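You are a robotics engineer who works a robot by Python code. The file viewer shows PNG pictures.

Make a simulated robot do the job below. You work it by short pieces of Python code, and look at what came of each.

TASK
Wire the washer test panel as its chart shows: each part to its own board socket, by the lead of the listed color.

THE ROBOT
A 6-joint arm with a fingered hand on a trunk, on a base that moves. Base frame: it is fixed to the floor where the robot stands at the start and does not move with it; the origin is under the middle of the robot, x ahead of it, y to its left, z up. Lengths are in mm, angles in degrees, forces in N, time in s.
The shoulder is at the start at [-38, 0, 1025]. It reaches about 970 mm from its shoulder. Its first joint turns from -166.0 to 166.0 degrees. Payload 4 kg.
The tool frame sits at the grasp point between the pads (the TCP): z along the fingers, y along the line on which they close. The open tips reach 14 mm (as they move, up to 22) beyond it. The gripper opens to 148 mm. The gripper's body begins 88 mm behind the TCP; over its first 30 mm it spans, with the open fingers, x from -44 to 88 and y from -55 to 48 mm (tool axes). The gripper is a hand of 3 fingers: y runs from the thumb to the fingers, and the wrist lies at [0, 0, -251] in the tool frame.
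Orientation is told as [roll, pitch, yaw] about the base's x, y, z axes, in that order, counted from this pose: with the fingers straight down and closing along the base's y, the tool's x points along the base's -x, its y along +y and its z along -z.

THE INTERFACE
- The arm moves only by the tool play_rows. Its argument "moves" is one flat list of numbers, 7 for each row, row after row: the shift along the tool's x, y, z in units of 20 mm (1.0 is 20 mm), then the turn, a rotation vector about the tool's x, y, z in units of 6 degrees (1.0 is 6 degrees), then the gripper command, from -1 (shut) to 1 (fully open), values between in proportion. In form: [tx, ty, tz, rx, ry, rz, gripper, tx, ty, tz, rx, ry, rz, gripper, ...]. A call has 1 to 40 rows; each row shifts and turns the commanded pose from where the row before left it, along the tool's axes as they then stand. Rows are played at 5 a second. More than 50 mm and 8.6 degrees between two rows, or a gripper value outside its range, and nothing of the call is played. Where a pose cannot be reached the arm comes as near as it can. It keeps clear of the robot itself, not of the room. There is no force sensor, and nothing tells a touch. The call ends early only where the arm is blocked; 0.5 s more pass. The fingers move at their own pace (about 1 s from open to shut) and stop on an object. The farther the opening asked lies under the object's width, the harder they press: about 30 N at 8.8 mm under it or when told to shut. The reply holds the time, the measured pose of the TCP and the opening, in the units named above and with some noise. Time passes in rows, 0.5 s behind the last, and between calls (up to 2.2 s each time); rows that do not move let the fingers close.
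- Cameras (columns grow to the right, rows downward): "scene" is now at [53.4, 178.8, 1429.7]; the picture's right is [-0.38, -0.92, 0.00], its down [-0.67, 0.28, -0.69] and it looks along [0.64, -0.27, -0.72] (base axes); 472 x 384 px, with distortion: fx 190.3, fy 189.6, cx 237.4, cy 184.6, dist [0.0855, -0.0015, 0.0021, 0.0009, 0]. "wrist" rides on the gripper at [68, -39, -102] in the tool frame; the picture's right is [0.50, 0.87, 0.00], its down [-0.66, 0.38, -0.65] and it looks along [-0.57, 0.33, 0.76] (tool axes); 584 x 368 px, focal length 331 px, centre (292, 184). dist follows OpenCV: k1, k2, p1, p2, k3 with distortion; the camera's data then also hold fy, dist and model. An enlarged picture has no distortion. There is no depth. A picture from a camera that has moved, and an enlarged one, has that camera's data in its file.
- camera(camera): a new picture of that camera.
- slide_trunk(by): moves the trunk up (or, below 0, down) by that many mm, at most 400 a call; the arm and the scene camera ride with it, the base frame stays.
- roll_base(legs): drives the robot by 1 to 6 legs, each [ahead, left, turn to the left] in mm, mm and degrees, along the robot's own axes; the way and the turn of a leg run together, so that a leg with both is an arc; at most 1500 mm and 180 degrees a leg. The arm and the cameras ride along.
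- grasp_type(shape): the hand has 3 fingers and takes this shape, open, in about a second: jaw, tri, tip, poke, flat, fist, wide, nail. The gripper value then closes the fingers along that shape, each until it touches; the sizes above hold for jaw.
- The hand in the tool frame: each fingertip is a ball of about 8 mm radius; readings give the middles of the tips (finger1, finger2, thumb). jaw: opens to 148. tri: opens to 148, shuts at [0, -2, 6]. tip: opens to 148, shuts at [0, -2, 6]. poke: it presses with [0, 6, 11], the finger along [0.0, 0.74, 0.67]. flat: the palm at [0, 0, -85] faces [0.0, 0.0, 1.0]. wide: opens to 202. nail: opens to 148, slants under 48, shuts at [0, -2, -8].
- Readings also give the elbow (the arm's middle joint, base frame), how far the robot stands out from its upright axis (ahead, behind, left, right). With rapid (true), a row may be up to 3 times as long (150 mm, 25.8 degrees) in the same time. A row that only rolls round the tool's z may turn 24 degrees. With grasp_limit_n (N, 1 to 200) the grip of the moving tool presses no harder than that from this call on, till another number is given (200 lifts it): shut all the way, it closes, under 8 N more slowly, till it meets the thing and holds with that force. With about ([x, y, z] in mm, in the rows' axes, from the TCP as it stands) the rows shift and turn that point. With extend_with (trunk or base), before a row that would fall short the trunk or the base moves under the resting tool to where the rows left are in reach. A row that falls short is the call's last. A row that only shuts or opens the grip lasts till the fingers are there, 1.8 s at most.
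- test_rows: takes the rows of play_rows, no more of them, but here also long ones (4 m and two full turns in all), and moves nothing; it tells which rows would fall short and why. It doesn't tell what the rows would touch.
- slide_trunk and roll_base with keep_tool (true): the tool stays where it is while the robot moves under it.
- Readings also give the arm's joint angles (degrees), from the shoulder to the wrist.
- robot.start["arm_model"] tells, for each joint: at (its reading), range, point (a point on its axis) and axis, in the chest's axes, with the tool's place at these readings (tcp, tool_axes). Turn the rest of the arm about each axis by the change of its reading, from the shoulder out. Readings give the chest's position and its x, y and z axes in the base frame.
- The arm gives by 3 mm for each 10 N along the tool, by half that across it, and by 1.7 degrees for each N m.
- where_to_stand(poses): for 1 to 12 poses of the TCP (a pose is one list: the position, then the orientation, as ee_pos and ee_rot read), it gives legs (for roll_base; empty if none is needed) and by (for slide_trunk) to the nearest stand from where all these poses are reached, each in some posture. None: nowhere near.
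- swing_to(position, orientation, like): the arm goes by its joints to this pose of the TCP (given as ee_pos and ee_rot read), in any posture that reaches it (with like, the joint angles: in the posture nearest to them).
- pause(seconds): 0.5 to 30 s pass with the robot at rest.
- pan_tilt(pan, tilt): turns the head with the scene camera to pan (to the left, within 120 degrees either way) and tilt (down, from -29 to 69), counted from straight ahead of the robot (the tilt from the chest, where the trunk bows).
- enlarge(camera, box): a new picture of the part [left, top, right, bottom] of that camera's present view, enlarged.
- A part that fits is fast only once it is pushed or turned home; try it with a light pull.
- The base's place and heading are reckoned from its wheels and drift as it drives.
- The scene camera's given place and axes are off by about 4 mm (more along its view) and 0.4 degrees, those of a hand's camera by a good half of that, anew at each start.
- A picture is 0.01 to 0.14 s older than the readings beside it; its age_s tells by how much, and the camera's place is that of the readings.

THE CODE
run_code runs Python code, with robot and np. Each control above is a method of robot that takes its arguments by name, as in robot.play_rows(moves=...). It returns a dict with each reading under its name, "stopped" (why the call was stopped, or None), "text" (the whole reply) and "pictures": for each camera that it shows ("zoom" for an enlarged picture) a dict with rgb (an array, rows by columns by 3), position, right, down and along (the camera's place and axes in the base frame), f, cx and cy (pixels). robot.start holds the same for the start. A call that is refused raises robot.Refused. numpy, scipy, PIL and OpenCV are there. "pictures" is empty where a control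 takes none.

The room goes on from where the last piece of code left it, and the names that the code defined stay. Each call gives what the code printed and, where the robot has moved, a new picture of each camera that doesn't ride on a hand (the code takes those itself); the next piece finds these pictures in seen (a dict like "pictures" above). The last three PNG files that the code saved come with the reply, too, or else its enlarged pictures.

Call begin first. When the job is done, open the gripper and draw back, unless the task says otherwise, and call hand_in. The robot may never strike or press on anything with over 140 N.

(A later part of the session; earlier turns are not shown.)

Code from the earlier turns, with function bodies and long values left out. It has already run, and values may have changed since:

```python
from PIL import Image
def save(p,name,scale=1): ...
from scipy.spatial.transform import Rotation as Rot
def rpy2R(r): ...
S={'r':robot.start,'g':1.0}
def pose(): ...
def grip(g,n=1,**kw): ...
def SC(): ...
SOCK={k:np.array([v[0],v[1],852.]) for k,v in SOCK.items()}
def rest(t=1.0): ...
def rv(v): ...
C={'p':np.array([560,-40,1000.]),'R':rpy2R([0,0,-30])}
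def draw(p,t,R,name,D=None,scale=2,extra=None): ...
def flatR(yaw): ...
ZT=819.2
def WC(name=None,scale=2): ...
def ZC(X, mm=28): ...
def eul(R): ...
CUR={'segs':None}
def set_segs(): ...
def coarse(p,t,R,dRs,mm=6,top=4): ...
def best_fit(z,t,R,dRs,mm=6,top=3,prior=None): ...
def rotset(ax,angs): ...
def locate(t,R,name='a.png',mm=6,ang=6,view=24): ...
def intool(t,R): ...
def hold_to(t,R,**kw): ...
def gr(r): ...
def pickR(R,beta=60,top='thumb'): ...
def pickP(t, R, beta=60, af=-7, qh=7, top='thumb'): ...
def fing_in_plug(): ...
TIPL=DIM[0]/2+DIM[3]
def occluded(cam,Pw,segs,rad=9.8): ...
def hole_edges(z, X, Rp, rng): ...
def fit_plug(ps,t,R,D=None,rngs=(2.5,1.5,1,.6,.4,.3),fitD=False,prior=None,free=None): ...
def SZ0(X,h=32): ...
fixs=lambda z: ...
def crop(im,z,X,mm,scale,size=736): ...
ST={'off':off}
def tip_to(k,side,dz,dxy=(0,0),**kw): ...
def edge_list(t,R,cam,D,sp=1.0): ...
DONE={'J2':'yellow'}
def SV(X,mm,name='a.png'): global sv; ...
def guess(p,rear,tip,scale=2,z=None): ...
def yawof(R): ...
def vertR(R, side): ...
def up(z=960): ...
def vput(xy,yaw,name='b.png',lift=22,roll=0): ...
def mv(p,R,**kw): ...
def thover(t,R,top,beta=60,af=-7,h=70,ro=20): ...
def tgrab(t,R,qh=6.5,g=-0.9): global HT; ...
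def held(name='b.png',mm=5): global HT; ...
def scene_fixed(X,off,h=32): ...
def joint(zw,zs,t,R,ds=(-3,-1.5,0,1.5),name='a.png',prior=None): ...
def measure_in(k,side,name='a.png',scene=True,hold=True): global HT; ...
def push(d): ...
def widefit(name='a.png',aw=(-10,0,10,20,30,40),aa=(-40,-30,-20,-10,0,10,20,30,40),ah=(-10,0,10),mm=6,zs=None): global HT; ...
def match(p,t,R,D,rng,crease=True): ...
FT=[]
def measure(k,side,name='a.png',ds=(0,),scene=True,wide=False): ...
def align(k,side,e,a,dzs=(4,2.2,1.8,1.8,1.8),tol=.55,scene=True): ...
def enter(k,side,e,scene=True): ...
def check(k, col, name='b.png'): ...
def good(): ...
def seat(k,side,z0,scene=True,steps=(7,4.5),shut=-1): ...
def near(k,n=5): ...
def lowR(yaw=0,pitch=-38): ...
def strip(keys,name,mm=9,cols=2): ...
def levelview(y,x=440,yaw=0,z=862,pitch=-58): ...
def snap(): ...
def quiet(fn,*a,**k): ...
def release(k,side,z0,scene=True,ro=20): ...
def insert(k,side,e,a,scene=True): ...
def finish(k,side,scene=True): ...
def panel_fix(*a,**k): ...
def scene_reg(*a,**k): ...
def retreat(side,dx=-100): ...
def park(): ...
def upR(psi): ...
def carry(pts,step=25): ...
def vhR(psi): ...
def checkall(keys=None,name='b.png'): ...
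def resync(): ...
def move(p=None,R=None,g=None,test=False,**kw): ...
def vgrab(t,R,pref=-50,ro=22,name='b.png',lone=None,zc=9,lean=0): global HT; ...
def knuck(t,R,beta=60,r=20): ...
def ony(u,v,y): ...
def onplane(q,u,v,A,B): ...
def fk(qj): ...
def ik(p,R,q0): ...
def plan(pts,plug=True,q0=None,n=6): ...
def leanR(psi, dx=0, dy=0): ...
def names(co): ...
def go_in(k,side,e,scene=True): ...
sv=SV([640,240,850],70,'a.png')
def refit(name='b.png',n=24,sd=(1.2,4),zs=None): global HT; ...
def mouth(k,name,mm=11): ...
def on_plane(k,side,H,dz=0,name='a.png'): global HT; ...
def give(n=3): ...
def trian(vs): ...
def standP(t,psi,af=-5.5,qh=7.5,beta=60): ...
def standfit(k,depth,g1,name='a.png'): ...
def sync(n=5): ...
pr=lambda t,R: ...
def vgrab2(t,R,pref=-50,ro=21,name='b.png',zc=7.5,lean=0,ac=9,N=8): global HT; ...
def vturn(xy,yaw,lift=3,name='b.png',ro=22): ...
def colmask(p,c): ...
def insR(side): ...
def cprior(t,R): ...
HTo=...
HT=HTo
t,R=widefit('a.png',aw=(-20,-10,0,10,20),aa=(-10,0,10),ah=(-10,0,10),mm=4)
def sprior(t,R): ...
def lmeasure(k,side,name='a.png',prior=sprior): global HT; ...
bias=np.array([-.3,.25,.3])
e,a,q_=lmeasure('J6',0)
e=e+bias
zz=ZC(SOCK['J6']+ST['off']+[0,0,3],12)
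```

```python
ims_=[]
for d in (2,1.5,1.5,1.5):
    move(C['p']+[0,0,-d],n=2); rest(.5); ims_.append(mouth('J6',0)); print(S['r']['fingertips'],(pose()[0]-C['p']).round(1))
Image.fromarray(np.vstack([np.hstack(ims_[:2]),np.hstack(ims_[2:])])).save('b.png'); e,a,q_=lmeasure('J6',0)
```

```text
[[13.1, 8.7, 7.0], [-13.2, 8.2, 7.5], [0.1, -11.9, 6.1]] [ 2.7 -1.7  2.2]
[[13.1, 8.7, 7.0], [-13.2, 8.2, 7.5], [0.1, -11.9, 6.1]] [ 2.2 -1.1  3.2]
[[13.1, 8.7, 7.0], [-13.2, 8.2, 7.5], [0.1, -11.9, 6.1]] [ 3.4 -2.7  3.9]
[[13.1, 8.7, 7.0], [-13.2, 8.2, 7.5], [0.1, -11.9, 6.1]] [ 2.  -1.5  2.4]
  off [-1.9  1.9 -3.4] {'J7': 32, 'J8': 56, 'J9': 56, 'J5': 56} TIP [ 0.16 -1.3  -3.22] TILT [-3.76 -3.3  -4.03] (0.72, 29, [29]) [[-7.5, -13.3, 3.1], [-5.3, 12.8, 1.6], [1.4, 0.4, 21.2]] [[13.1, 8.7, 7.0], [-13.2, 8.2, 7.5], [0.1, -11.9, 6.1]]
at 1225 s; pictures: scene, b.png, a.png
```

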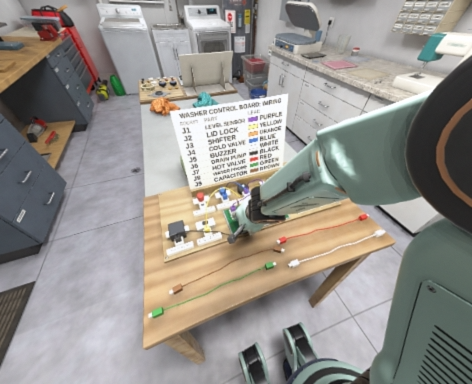

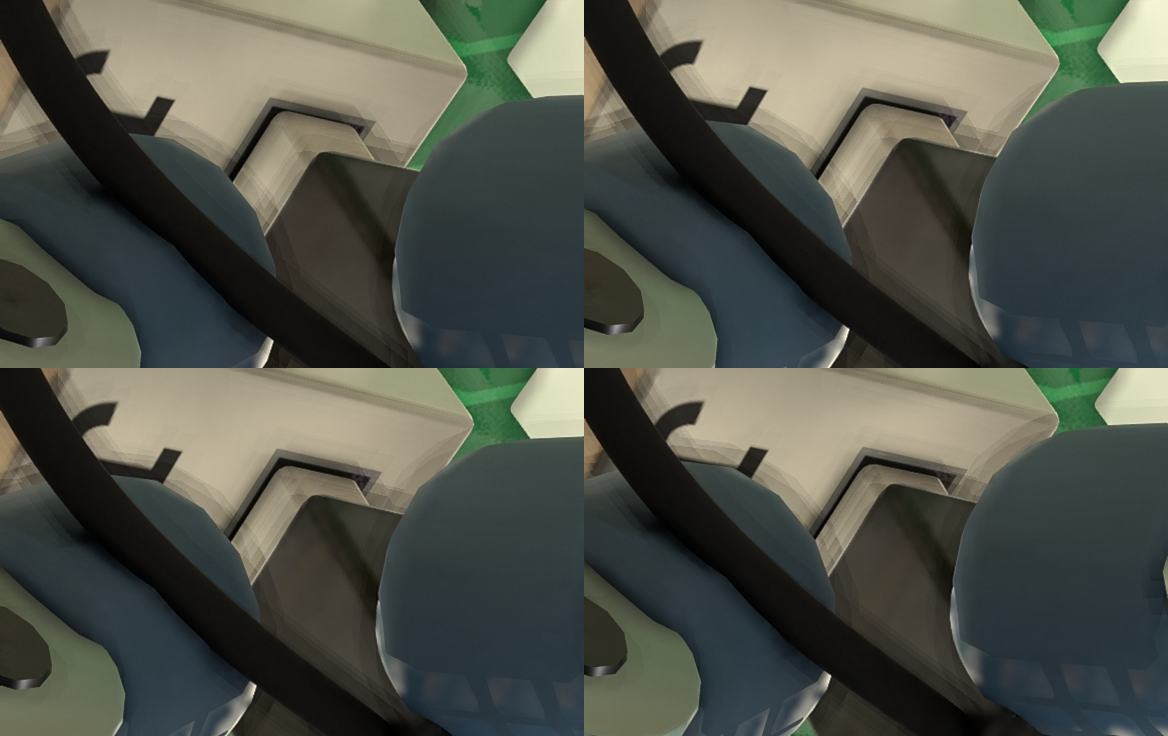

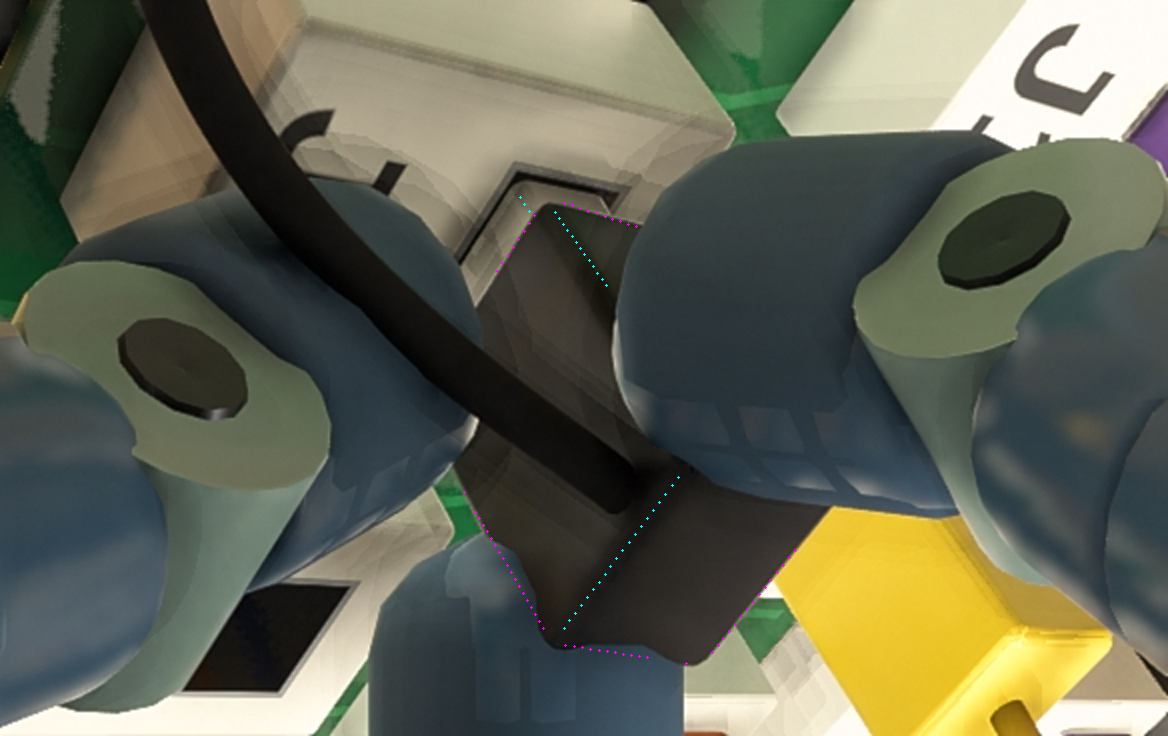

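```python
ims_=[]
for d in (1.5,1.5,1.5,1.5):
    move(C['p']+[0,0,-d],n=2); rest(.5); ims_.append(mouth('J6',0,14)); print(S['r']['fingertips'],(pose()[0]-C['p']).round(1))
Image.fromarray(np.vstack([np.hstack(ims_[:2]),np.hstack(ims_[2:])])).save('b.png'); e=measure_in('J6',0,scene=False)
```

```text
[[13.1, 8.7, 7.0], [-13.2, 8.2, 7.5], [0.1, -11.9, 6.1]] [ 1.2 -2.   4.1]
[[13.1, 8.7, 7.0], [-13.2, 8.2, 7.5], [0.1, -11.9, 6.1]] [ 2.2 -1.9  3.6]
[[13.1, 8.7, 7.0], [-13.2, 8.2, 7.5], [0.1, -11.9, 6.1]] [ 2.4 -3.   3.1]
[[13.1, 7.4, 6.3], [-13.2, 8.2, 7.5], [0.1, -11.9, 6.1]] [ 2.1 -1.8  3. ]
  off [-2.2  2.2 -3.2] {'J7': 51, 'J8': 56, 'J9': 56, 'J5': 56, 'buzz': 33} IN [ 0.02  0.03 -9.97] TILT [-0.32  0.14  0.01] (0.65, 15, [15]) [[-6.9, -13.6, 4.8], [-6.3, 12.7, 3.6], [2.3, -0.6, 21.8]]
at 1230 s; pictures: scene, b.png, a.png
```

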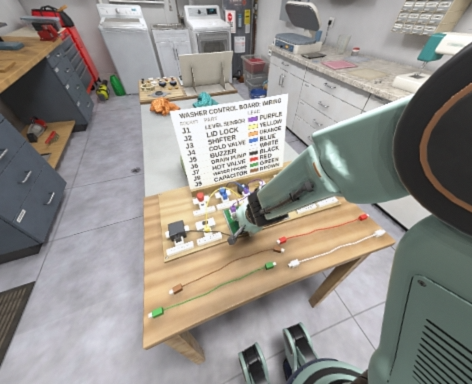

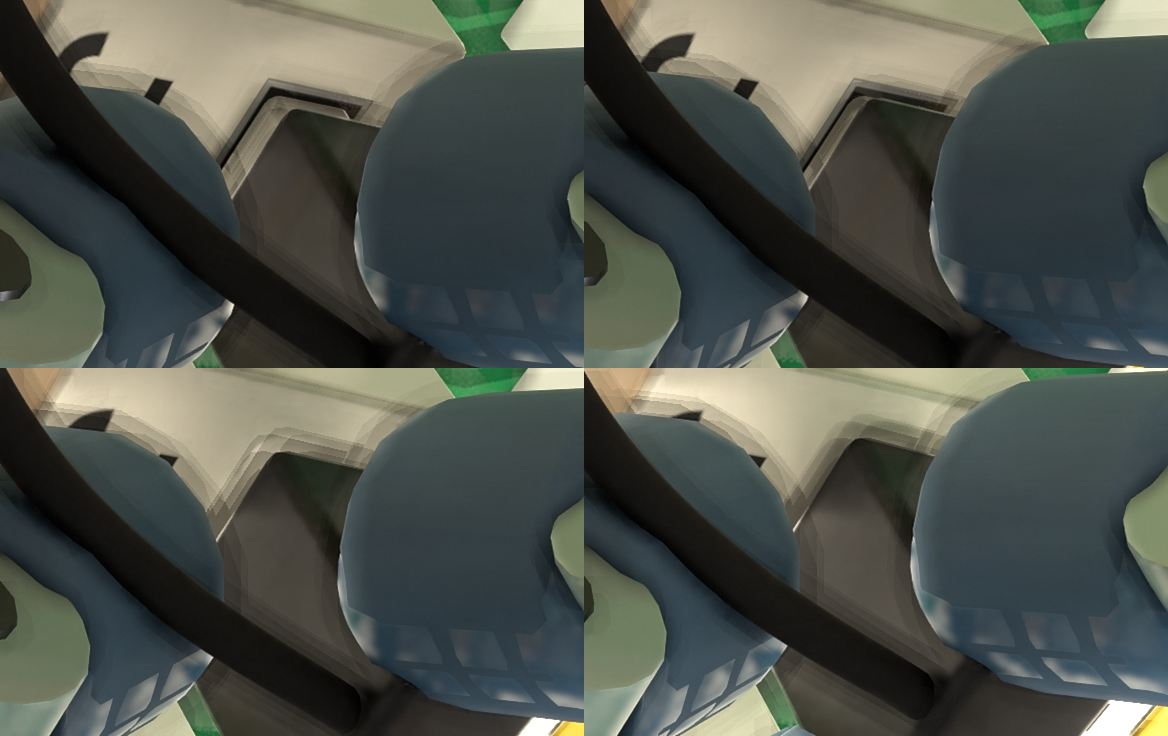

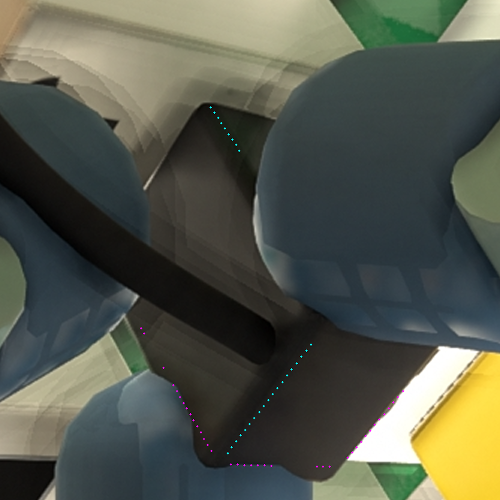

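```python
push(2); e=measure_in('J6',0,scene=False); DONE['J6']='black'
move(C['p']+[0,0,2]); ST['off'][2]+=1.5; grip(gr(22)); rest(.5); a1=WC()['rgb']
move(C['p']+[-3,-2,14],step=5); rest(.5); a2=WC()['rgb']
Image.fromarray(np.vstack([a1,a2])).resize((876,1104),Image.BICUBIC).save('b.png')
```

```text
off [-2.6  2.3 -4.6] {'J7': 52, 'J8': 56, 'J9': 56, 'J5': 56, 'buzz': 32} IN [-0.04 -0.14 -9.57] TILT [ 0.43 -0.71  0.21] (0.59, 17, [17]) [[-5.2, -13.5, 2.9], [-5.5, 12.2, 2.8], [2.9, -1.1, 21.1]]
at 1235 s; pictures: scene, a.png, b.png
```

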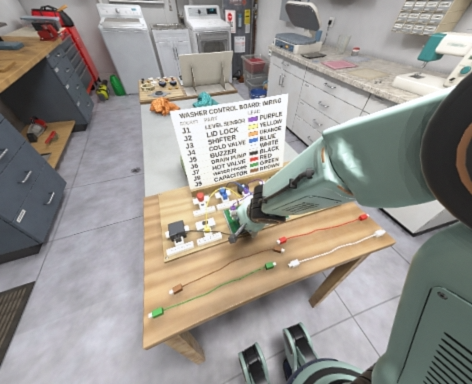

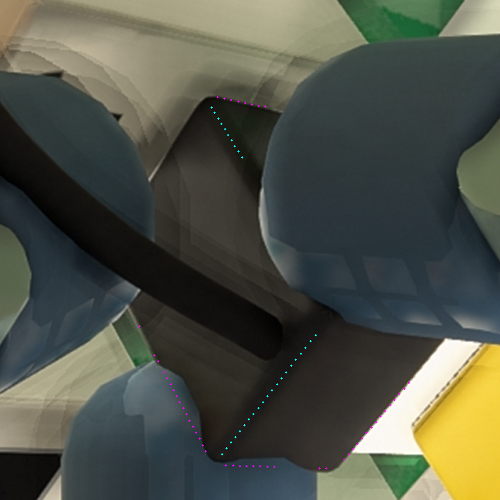

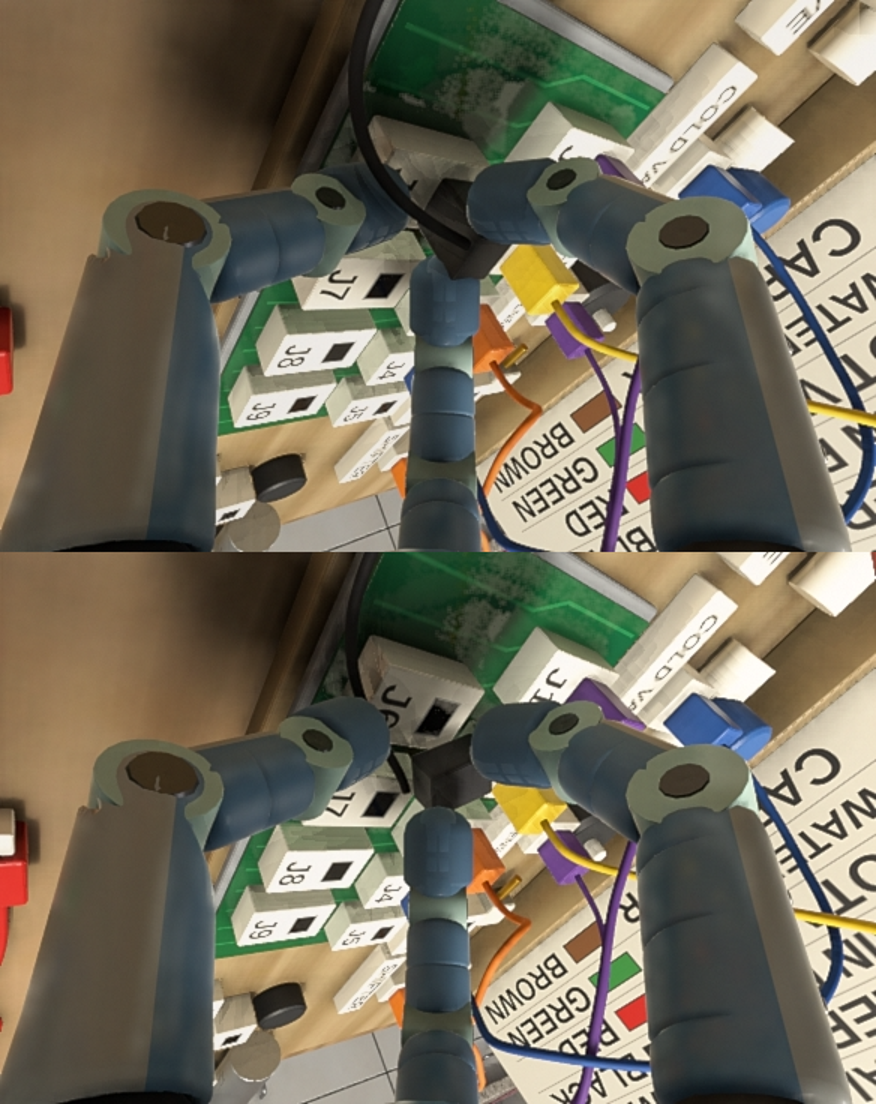

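```python
DONE.pop('J6',None); print(S['r']['fingertips'],S['r']['gripper_width'],S['g'])
zz=ZC(C['p']+10*C['R'][:,2],42); save(zz,'a.png',2); SV([610,20,870],70,'b.png');
```

```text
[[14.2, 9.9, 4.4], [-15.1, 10.8, 5.6], [0.0, -22.2, 6.1]] 25.9 -0.6216216216216216
at 1235 s; pictures: a.png, b.png
```

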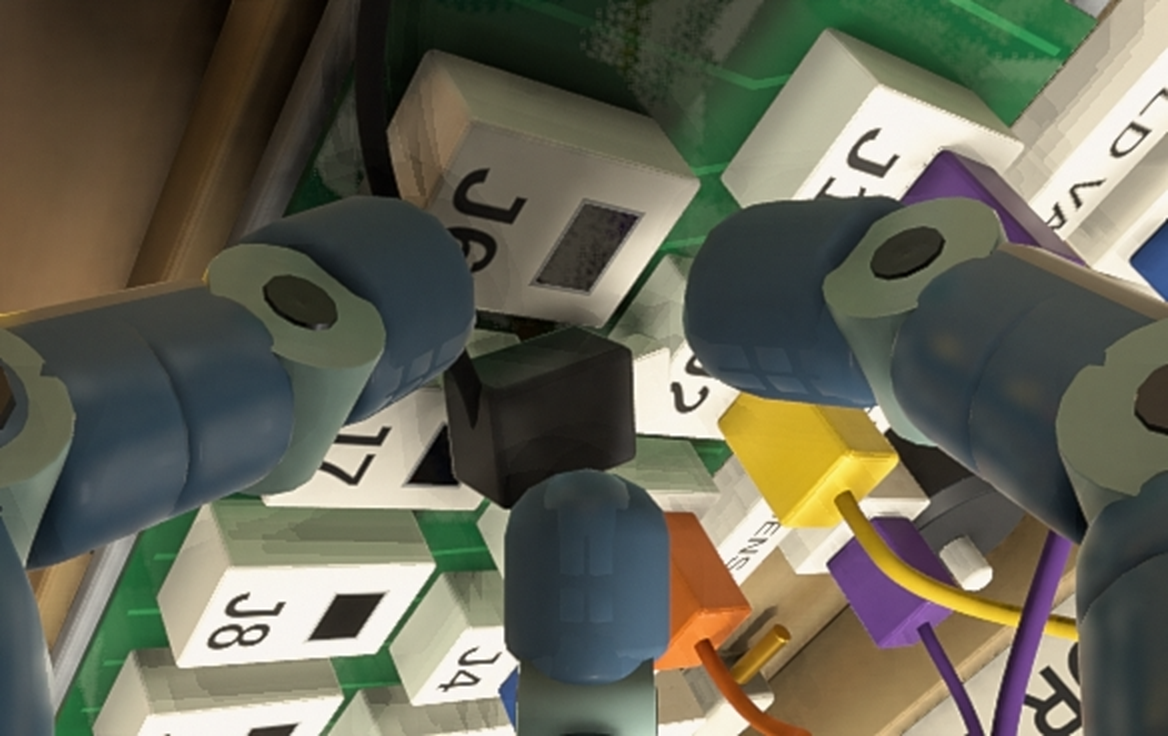

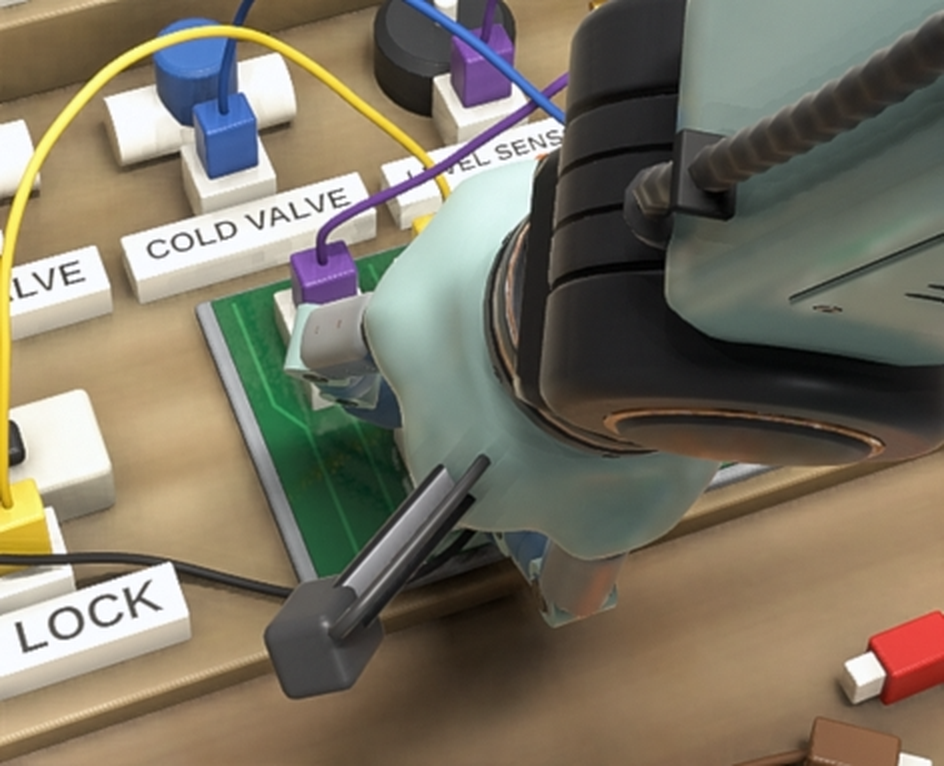

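```python
move(C['p']+[0,0,12],step=4,g=gr(24)); rest(.5); a1=WC()['rgb']; print(S['r']['fingertips'])
move(C['p']+[-15,0,30],step=8); rest(.5); a2=WC()['rgb']
Image.fromarray(np.vstack([a1,a2])).resize((876,1104),Image.BICUBIC).save('b.png')
mv([560,10,980],[0,0,-70]); park(); SV([590,20,850],90,'a.png');
```

```text
[[20.1, 11.5, 6.1], [-20.0, 11.9, 6.1], [1.0, -23.9, 6.2]]
at 1243 s; pictures: scene, b.png, a.png
```

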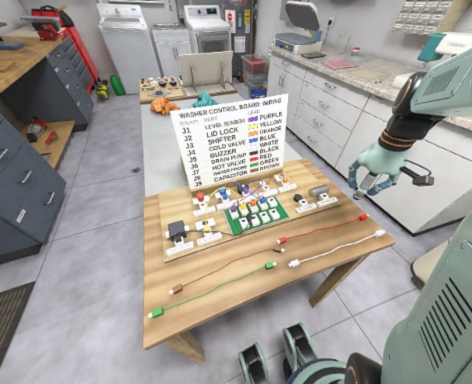

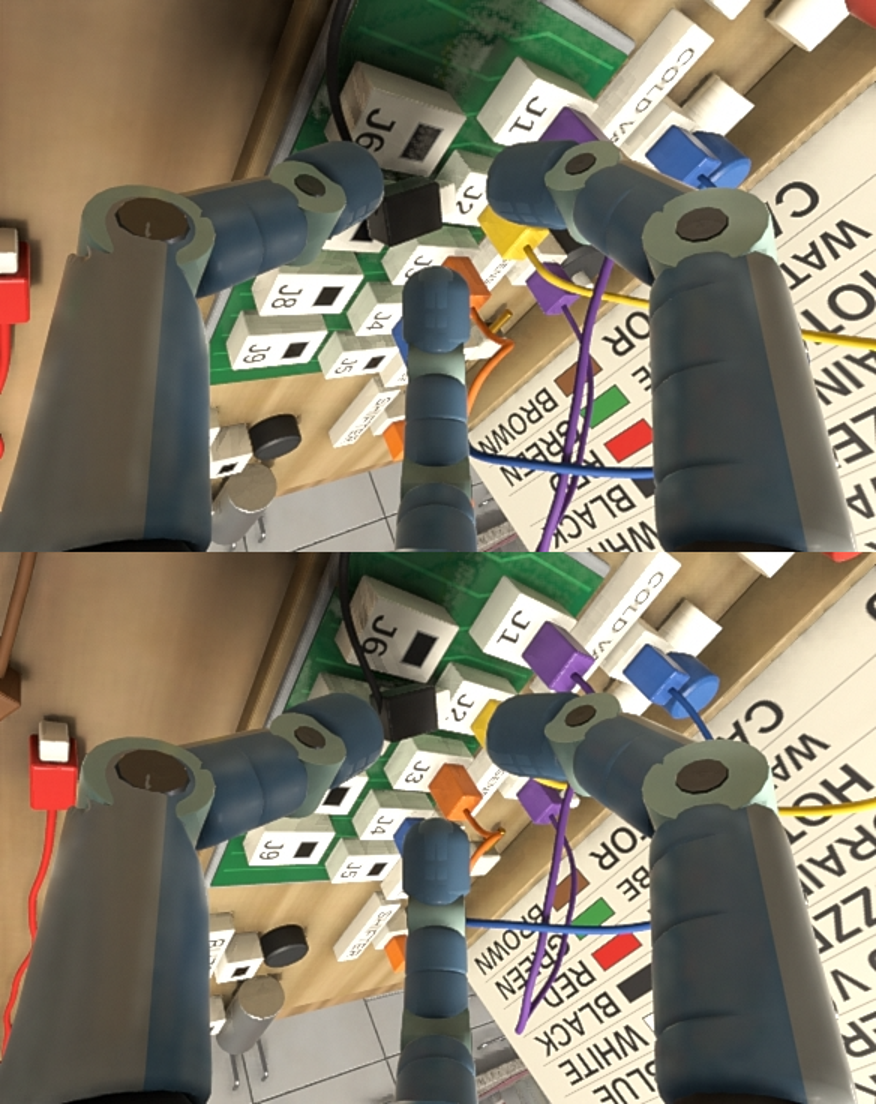

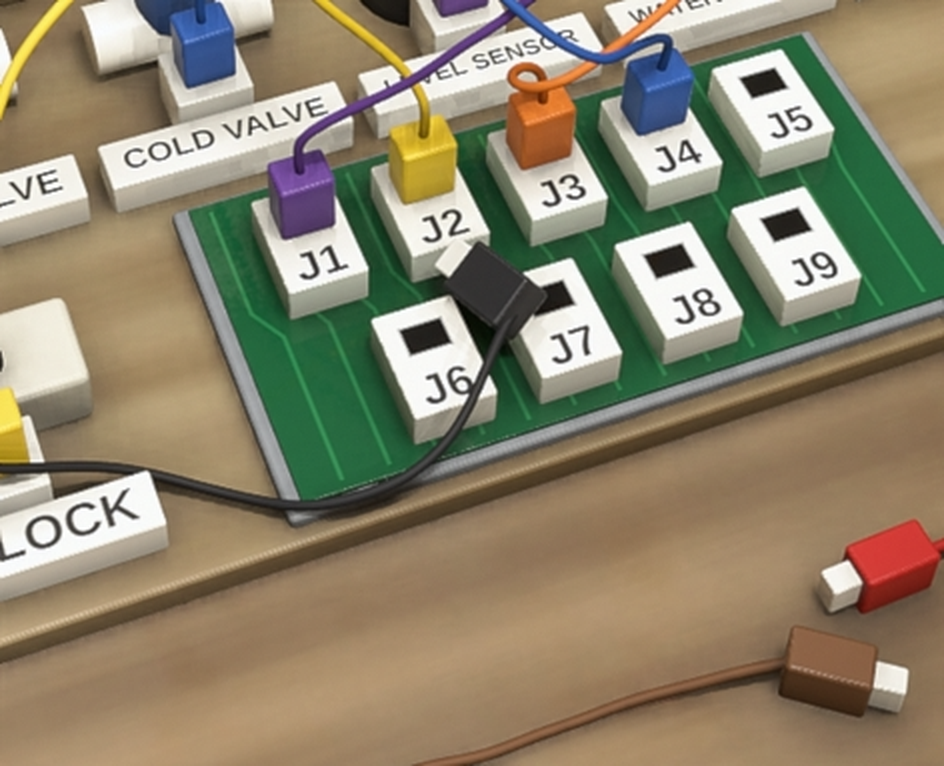

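```python
t,R=guess(sv,(522,312),(446,251),z=862); FT.clear()
mv([560,-20,980],[0,0,-65]); mv([t[0]-8,t[1],915],[0,0,-65],g=gr(25),step=20); rest(.5)
set_segs(); zw=ZC(t+R[:,0]*4,28)
t,R,q_=best_fit(zw,t,R,[rv([0,0,np.radians(y_)])@R@Rot.from_euler('xy',[r_,p_],degrees=True).as_matrix()@R.T for y_ in (-10,-5,0,5,10) for r_ in (-20,-10,0,10,20) for p_ in (-15,0,15)],7,top=8)
draw(zw,t,R,'a.png'); print(t,eul(R),q_); WC('b.png');
```

```text
[619.15   3.16 862.  ] 24.6 31.2
[616.67   3.75 859.67] [-31.21   7.58  19.91] (0.86, 77, [77])
at 1246 s; pictures: scene, a.png, b.png
```

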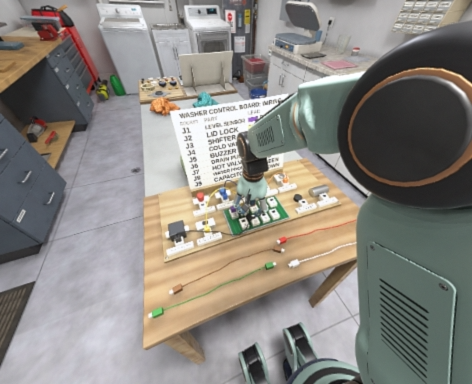

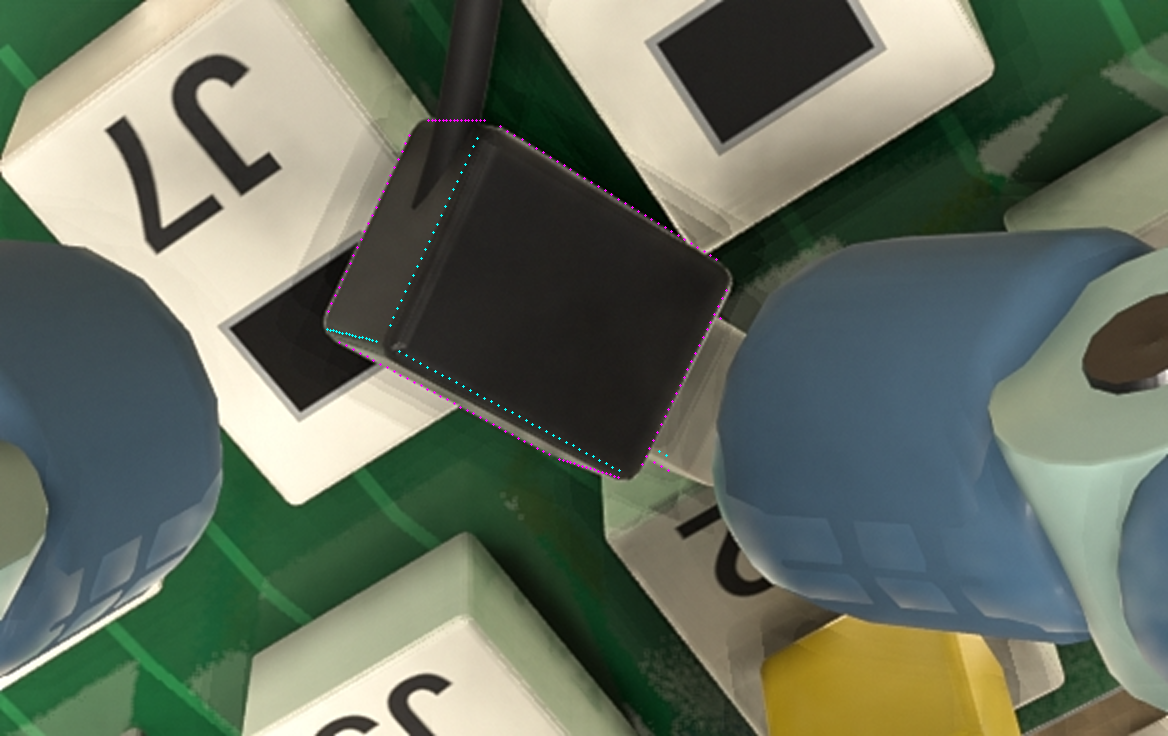

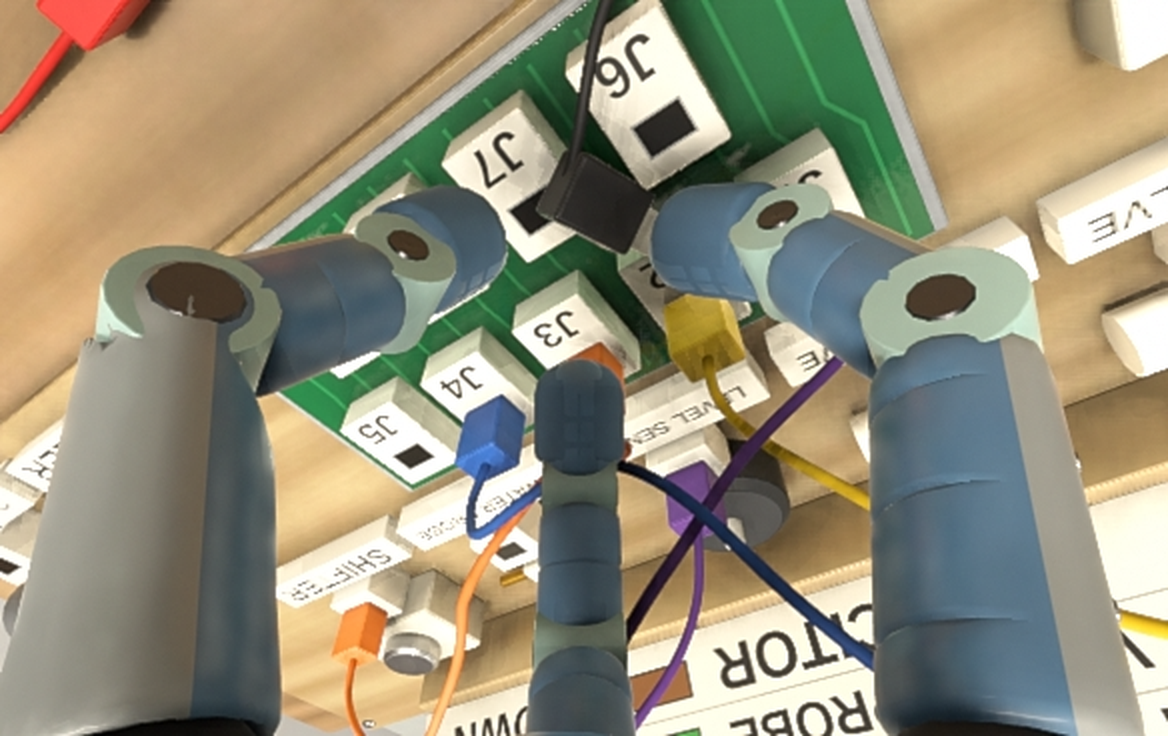

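```python
y_=yawof(R); Rt=rpy2R([0,0,y_+180-270]); af_=flatR(y_)[:,0]
P=t-4*af_+[0,0,4.0+5.5]
mv([P[0],P[1],P[2]+22],Rt,g=gr(23),step=10); mv(P,Rt,step=5); rest(.5); a1=WC()['rgb']; HT=intool(t,R)
grip(-1,grasp_limit_n=8); rest(.5); a2=WC()['rgb']; print(S['r']['fingertips']); move(C['p']+[0,0,16],step=4); rest(.5); a3=WC()['rgb']; print(S['r']['fingertips'])
Image.fromarray(np.vstack([np.hstack([a1,a2]),np.hstack([a3,a3*0])])).save('b.png')
t,R=widefit('a.png',aw=(-20,-10,0,10,20),aa=(-60,-45,-30,-15,0,15,30,45),ah=(-10,0,10),mm=7); print(t,eul(R))
```

```text
[[15.7, 6.9, 6.0], [-12.8, 6.4, 4.9], [0.8, -13.6, 5.7]]
[[15.7, 6.9, 6.0], [-12.8, 6.4, 4.9], [0.8, -13.6, 5.7]]
[(0.81, 42, [42]), (0.88, 36, [36]), (0.88, 36, [36]), (0.88, 36, [36]), (0.87, 34, [34]), (0.71, 36, [36]), (0.67, 38, [38]), (0.63, 32, [32]), (0.66, 29, [29]), (0.41, 18, [18])]
[1.91 3.71 9.47] lean 64.6 [[-1.7, 9.3, 11.1], [3.6, -14.9, -3.1], [-16.5, -1.9, -6.2]] [ 31.93 -57.98 -40.93]
[615.74   5.44 875.69] [-38.18  25.42   5.84]
at 1253 s; pictures: scene, b.png, a.png
```

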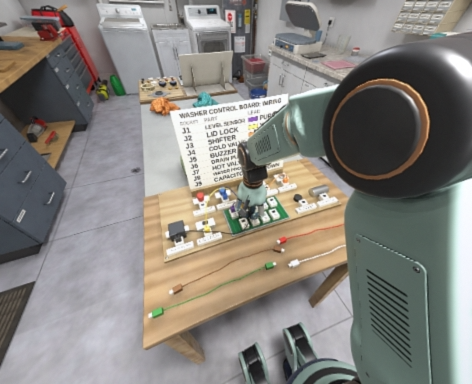

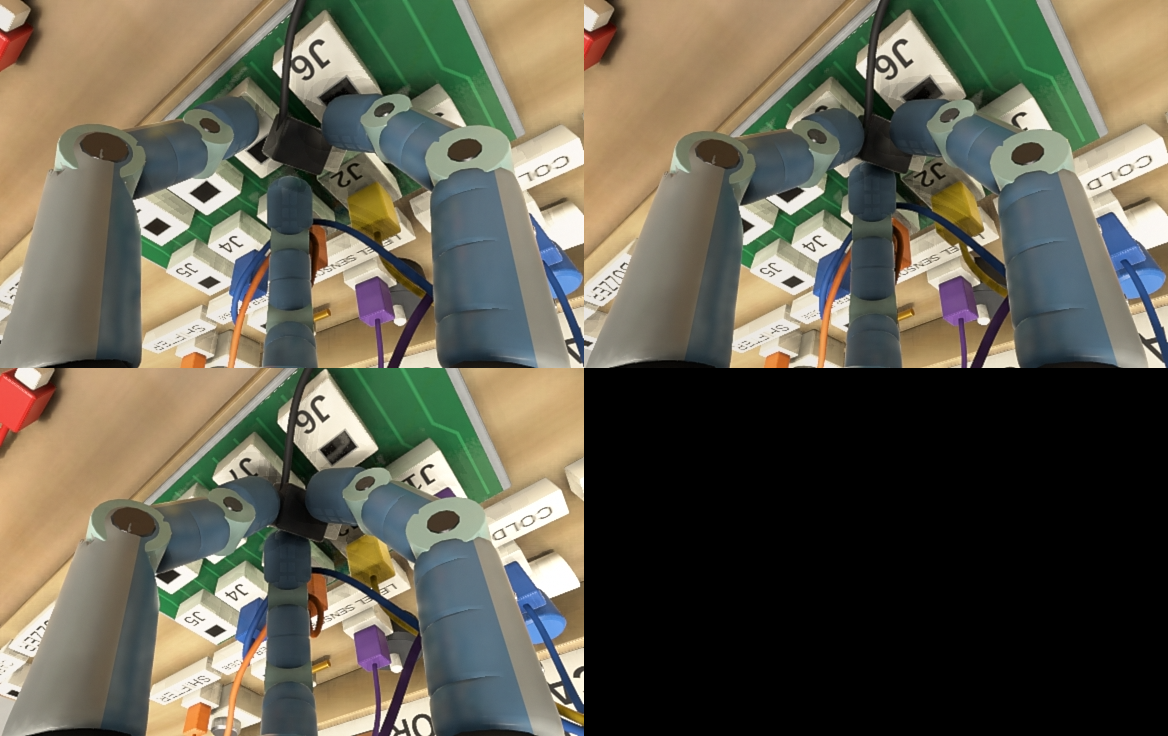

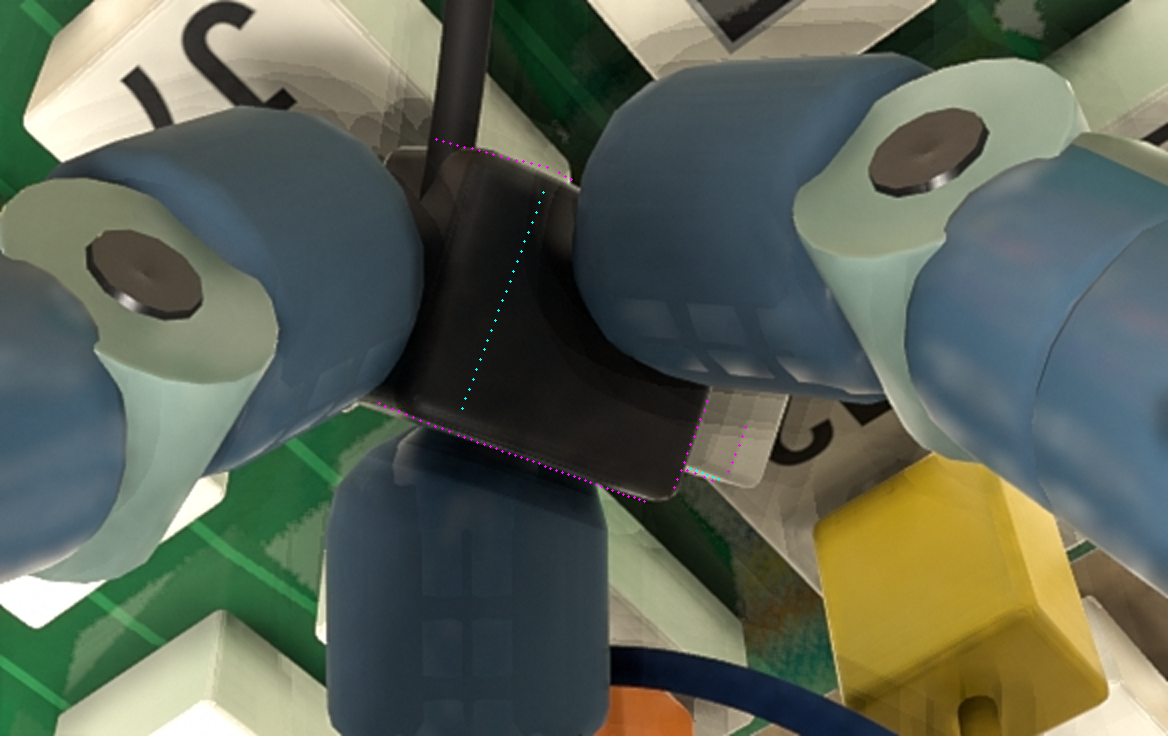

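```python
tq=C['p']+C['R']@np.array([0,4.,9.5]); Rq=Rot.from_euler('xyz',[-34,7,17],degrees=True).as_matrix(); HT=intool(tq,Rq)
Rf=Rot.from_euler('xyz',[-22,5,-88],degrees=True).as_matrix()
path=[([tq[0]-10,tq[1],tq[2]+8],Rq),([560,0,880],Rq),([535,-12,860],Rf),([532,-17,ZT+12.5],Rf)]
plan(path); carry(path[:3],step=12); rest(.5); a1=WC()['rgb']; carry(path[3:],step=5); rest(.5); a2=WC()['rgb']
for r_ in (16,19,23): grip(gr(r_),grasp_limit_n=200)
a3=WC()['rgb']; print(S['r']['fingertips']); move(C['p']+[0,0,45],step=8); rest(.5); a4=WC()['rgb']
Image.fromarray(np.vstack([np.hstack([a1,a2]),np.hstack([a3,a4])])).save('b.png')
tK,RK=locate(np.array([532,-17,826.]),flatR(-85),'a.png',mm=9,ang=21); knuck(tK,RK,57)
```

```text
[603.   2. 893.] [ -0.  11. 112.  -0.  46. -20.] margin 35 err 0.0
[556.  -1. 890.] [  0.   6. 122.   0.  42. -20.] margin 25 err 0.0
[533.  -8. 869.] [ -0.   0. 137.  -5.  21.  91.] margin 10 err 0.0
[530. -13. 841.] [  1.   4. 138.  -5.  15.  90.] margin 9 err 0.0
[[19.6, 10.7, 5.9], [-20.9, 11.8, 6.4], [0.9, -23.2, 5.3]]
plug [533.03 -16.56 826.85] [  0.38  -0.44 -75.51] (0.72, 62, [62])
[[514.0, -13.0, 824.0], [500.0, 2.0, 829.0], [474.0, 27.0, 836.0], [476.0, 67.0, 869.0]]
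[[548.0, -4.0, 824.0], [553.0, 16.0, 829.0], [563.0, 50.0, 836.0], [543.0, 84.0, 869.0]]
at 1265 s; pictures: scene, b.png, a.png
```

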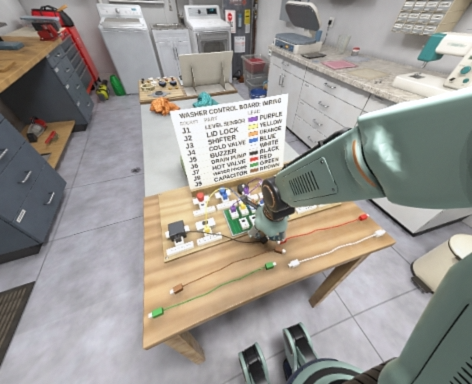

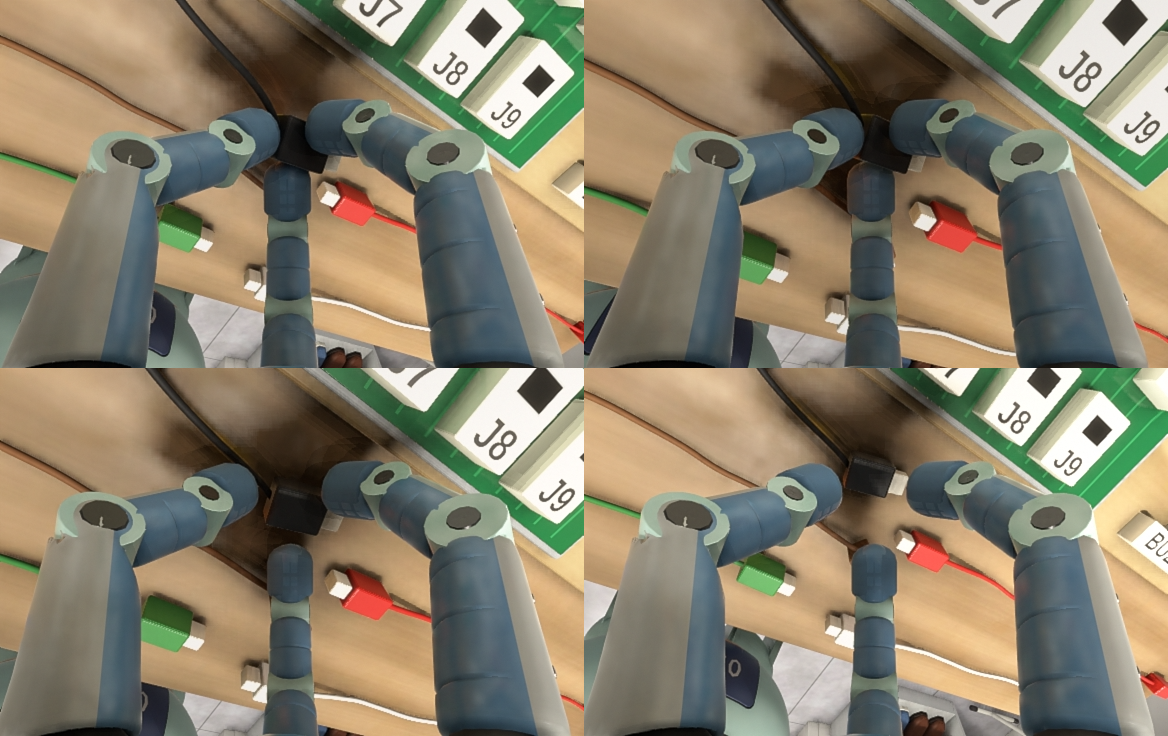

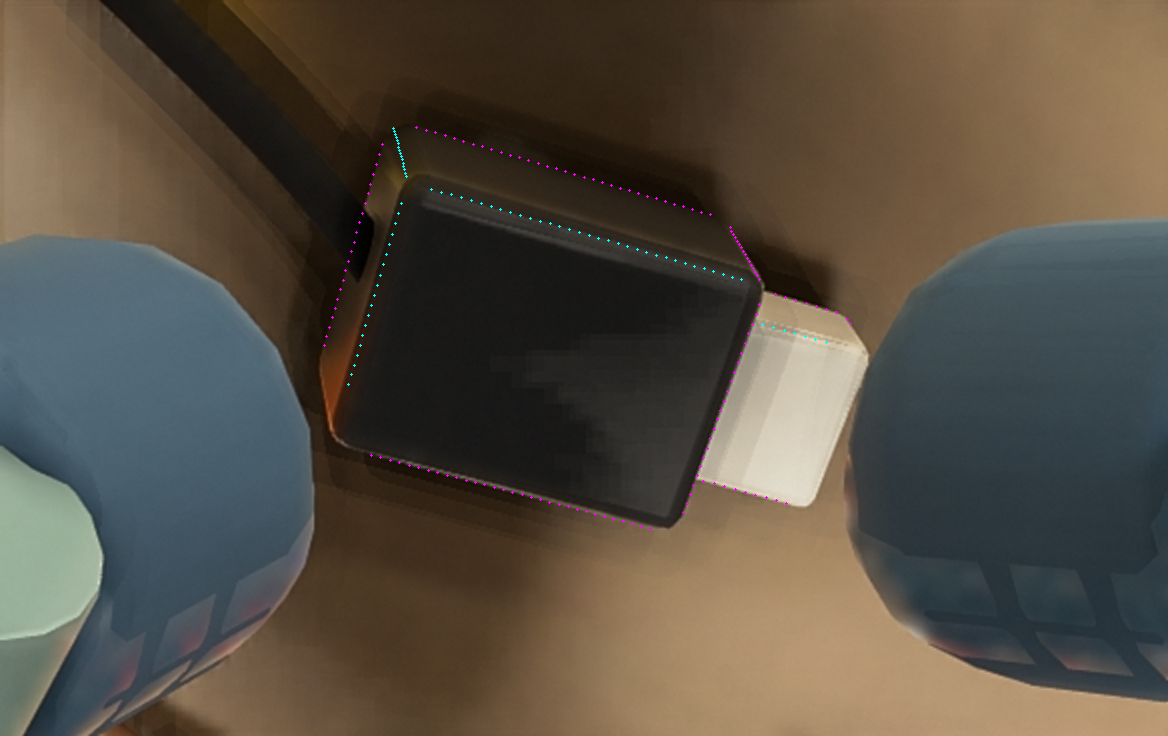

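```python
mv([530,-10,950],[0,0,-160]); mv([525,10,960],[0,0,-80]); mv([520,40,960],[0,0,0]); FT.clear()
t,R=thover(tK,RK,'thumb',beta=56,af=-6.5,ro=21.5)
r=tgrab(t,R,g=-0.9,qh=8); print(r is not None and good(),S['r']['fingertips'])
```

```text
plug [534.83 -16.36 825.2 ] [ -1.4   -0.55 -76.51] (0.74, 43, [43])
plug [534.21 -16.13 824.77] [ -0.76  -0.41 -76.71] (0.78, 65, [65])
plug [533.66 -16.7  823.41] [ -0.64  -0.48 -77.03] (0.8, 71, [71])
open [[-7.0, -19.0, 1.3], [-8.3, 18.7, 3.1], [10.6, 0.7, 27.3]]
held [-0.53  2.13 12.17] lean 35.0 [[-5.9, -14.2, 3.2], [-6.2, 13.5, 2.0], [-3.6, -0.3, 12.4]] 11.8
True [[13.8, 2.7, 5.7], [-13.9, 4.3, 5.7], [-0.2, -5.9, 2.1]]
at 1282 s; pictures: scene, a.png, b.png
```

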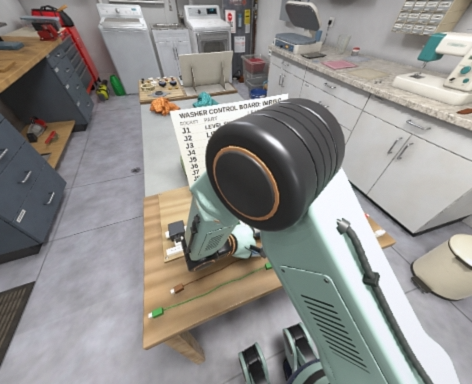

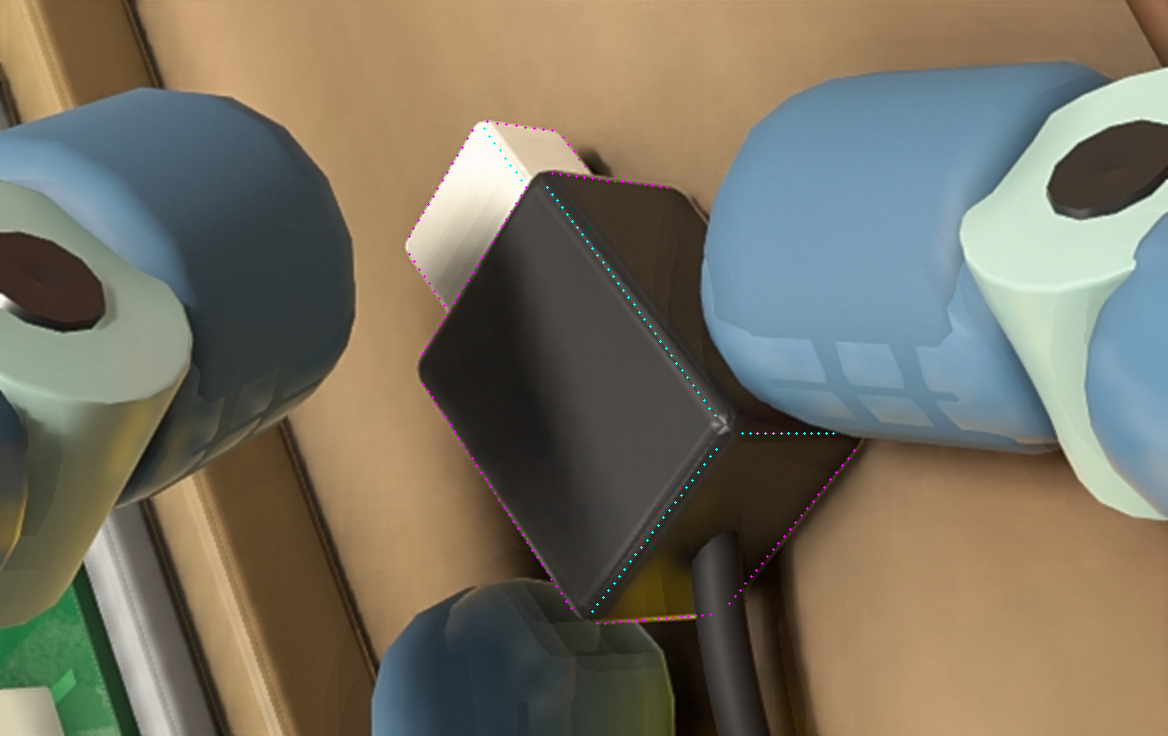

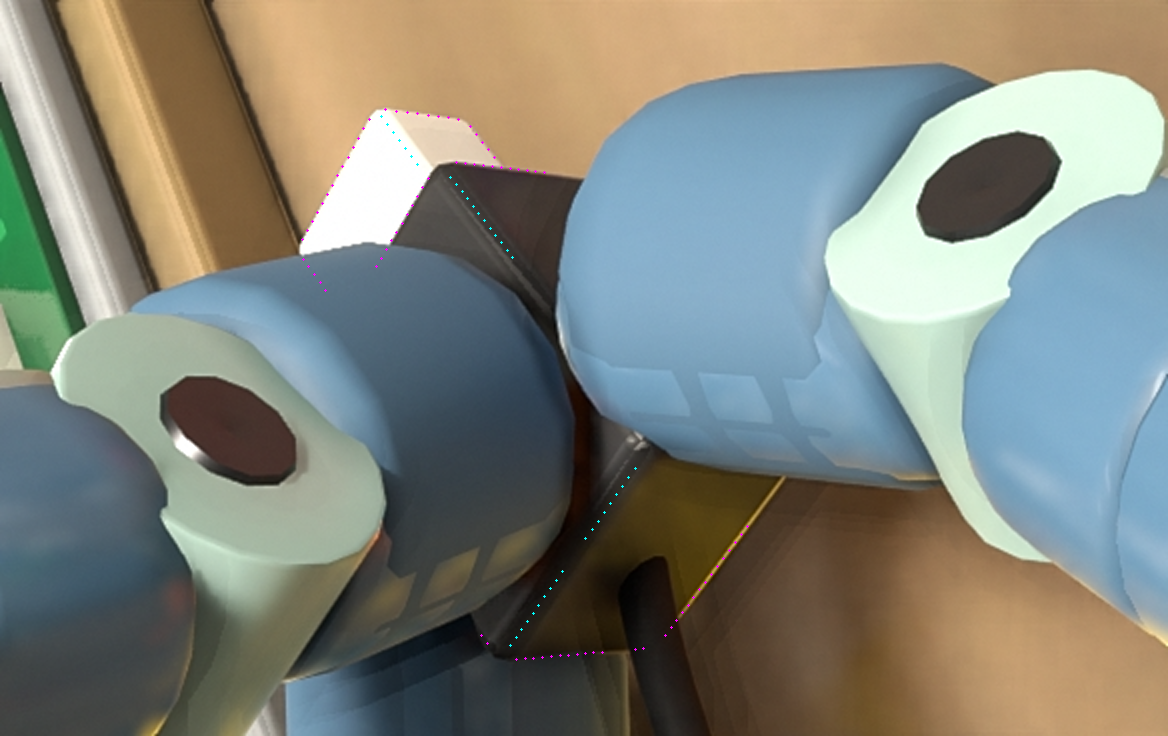

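```python
Rk=C['R']@HT[1]; ST['off']=np.array([-2.5,2,-2]); FT.clear()
path=[([535,-5,885],Rk),([545,5,905],vhR(270)),([560,12,910],vhR(225)),([585,20,910],vhR(185)),([605,29,898],180)]
plan(path+[([612,29,870],180)],n=16); carry(path,step=20)
tip_to('J6',0,9,step=10); rest(.5)
e,a,q_=lmeasure('J6',0); WC('b.png'); print(S['r']['joint angles'])
```

```text
[532.   4. 894.] [-32.  20. 127. -63.  71. -22.] margin 19 err 0.0
[544.   3. 917.] [ -0.   2. 122.  -0.  46. -90.] margin 20 err 0.0
[558.  11. 922.] [ -2.   3. 119.  -0.  47. -43.] margin 25 err 0.0
[583.  20. 922.] [ -3.   6. 114.  -1.  49.  -2.] margin 28 err 0.0
[596.  29. 907.] [  -5.   -3.  141. -148.    5.  153.] margin 6 err 0.0
[603.  29. 879.] [  -5.    3.  141. -165.   10.  169.] margin -1 err 0.0
Traceback (most recent call last):
  File "code212", line 3, in <module>
    plan(path+[([612,29,870],180)],n=16); carry(path,step=20)
                                          ~~~~~^^^^^^^^^^^^^^
  File "code90", line 6, in carry
    R=upR(R) if np.isscalar(R) else R; Rc=R@HT[1].T; mv(np.asarray(P,float)-Rc@HT[0],Rc,step=step)
                                                     ~~^^^^^^^^^^^^^^^^^^^^^^^^^^^^^^^^^^^^^^^^^^^
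  File "code46", line 4, in mv
    if not tx.startswith('every'): raise RuntimeError(tx)
                                   ^^^^^^^^^^^^^^^^^^^^^^
RuntimeError: would fall short: row 5 (row 5: the arm can't take that pose from this posture; short by 3.0 mm and 5.0 degrees; another posture of the arm reaches the last pose; with extend_with the robot looks for a place from which the rows are in reach)
fingertips at the last pose, as now bent (base frame): [[605.0, 42.0, 906.0], [605.0, 14.0, 905.0], [595.0, 28.0, 903.0]]
at 1288 s; pictures: scene
```

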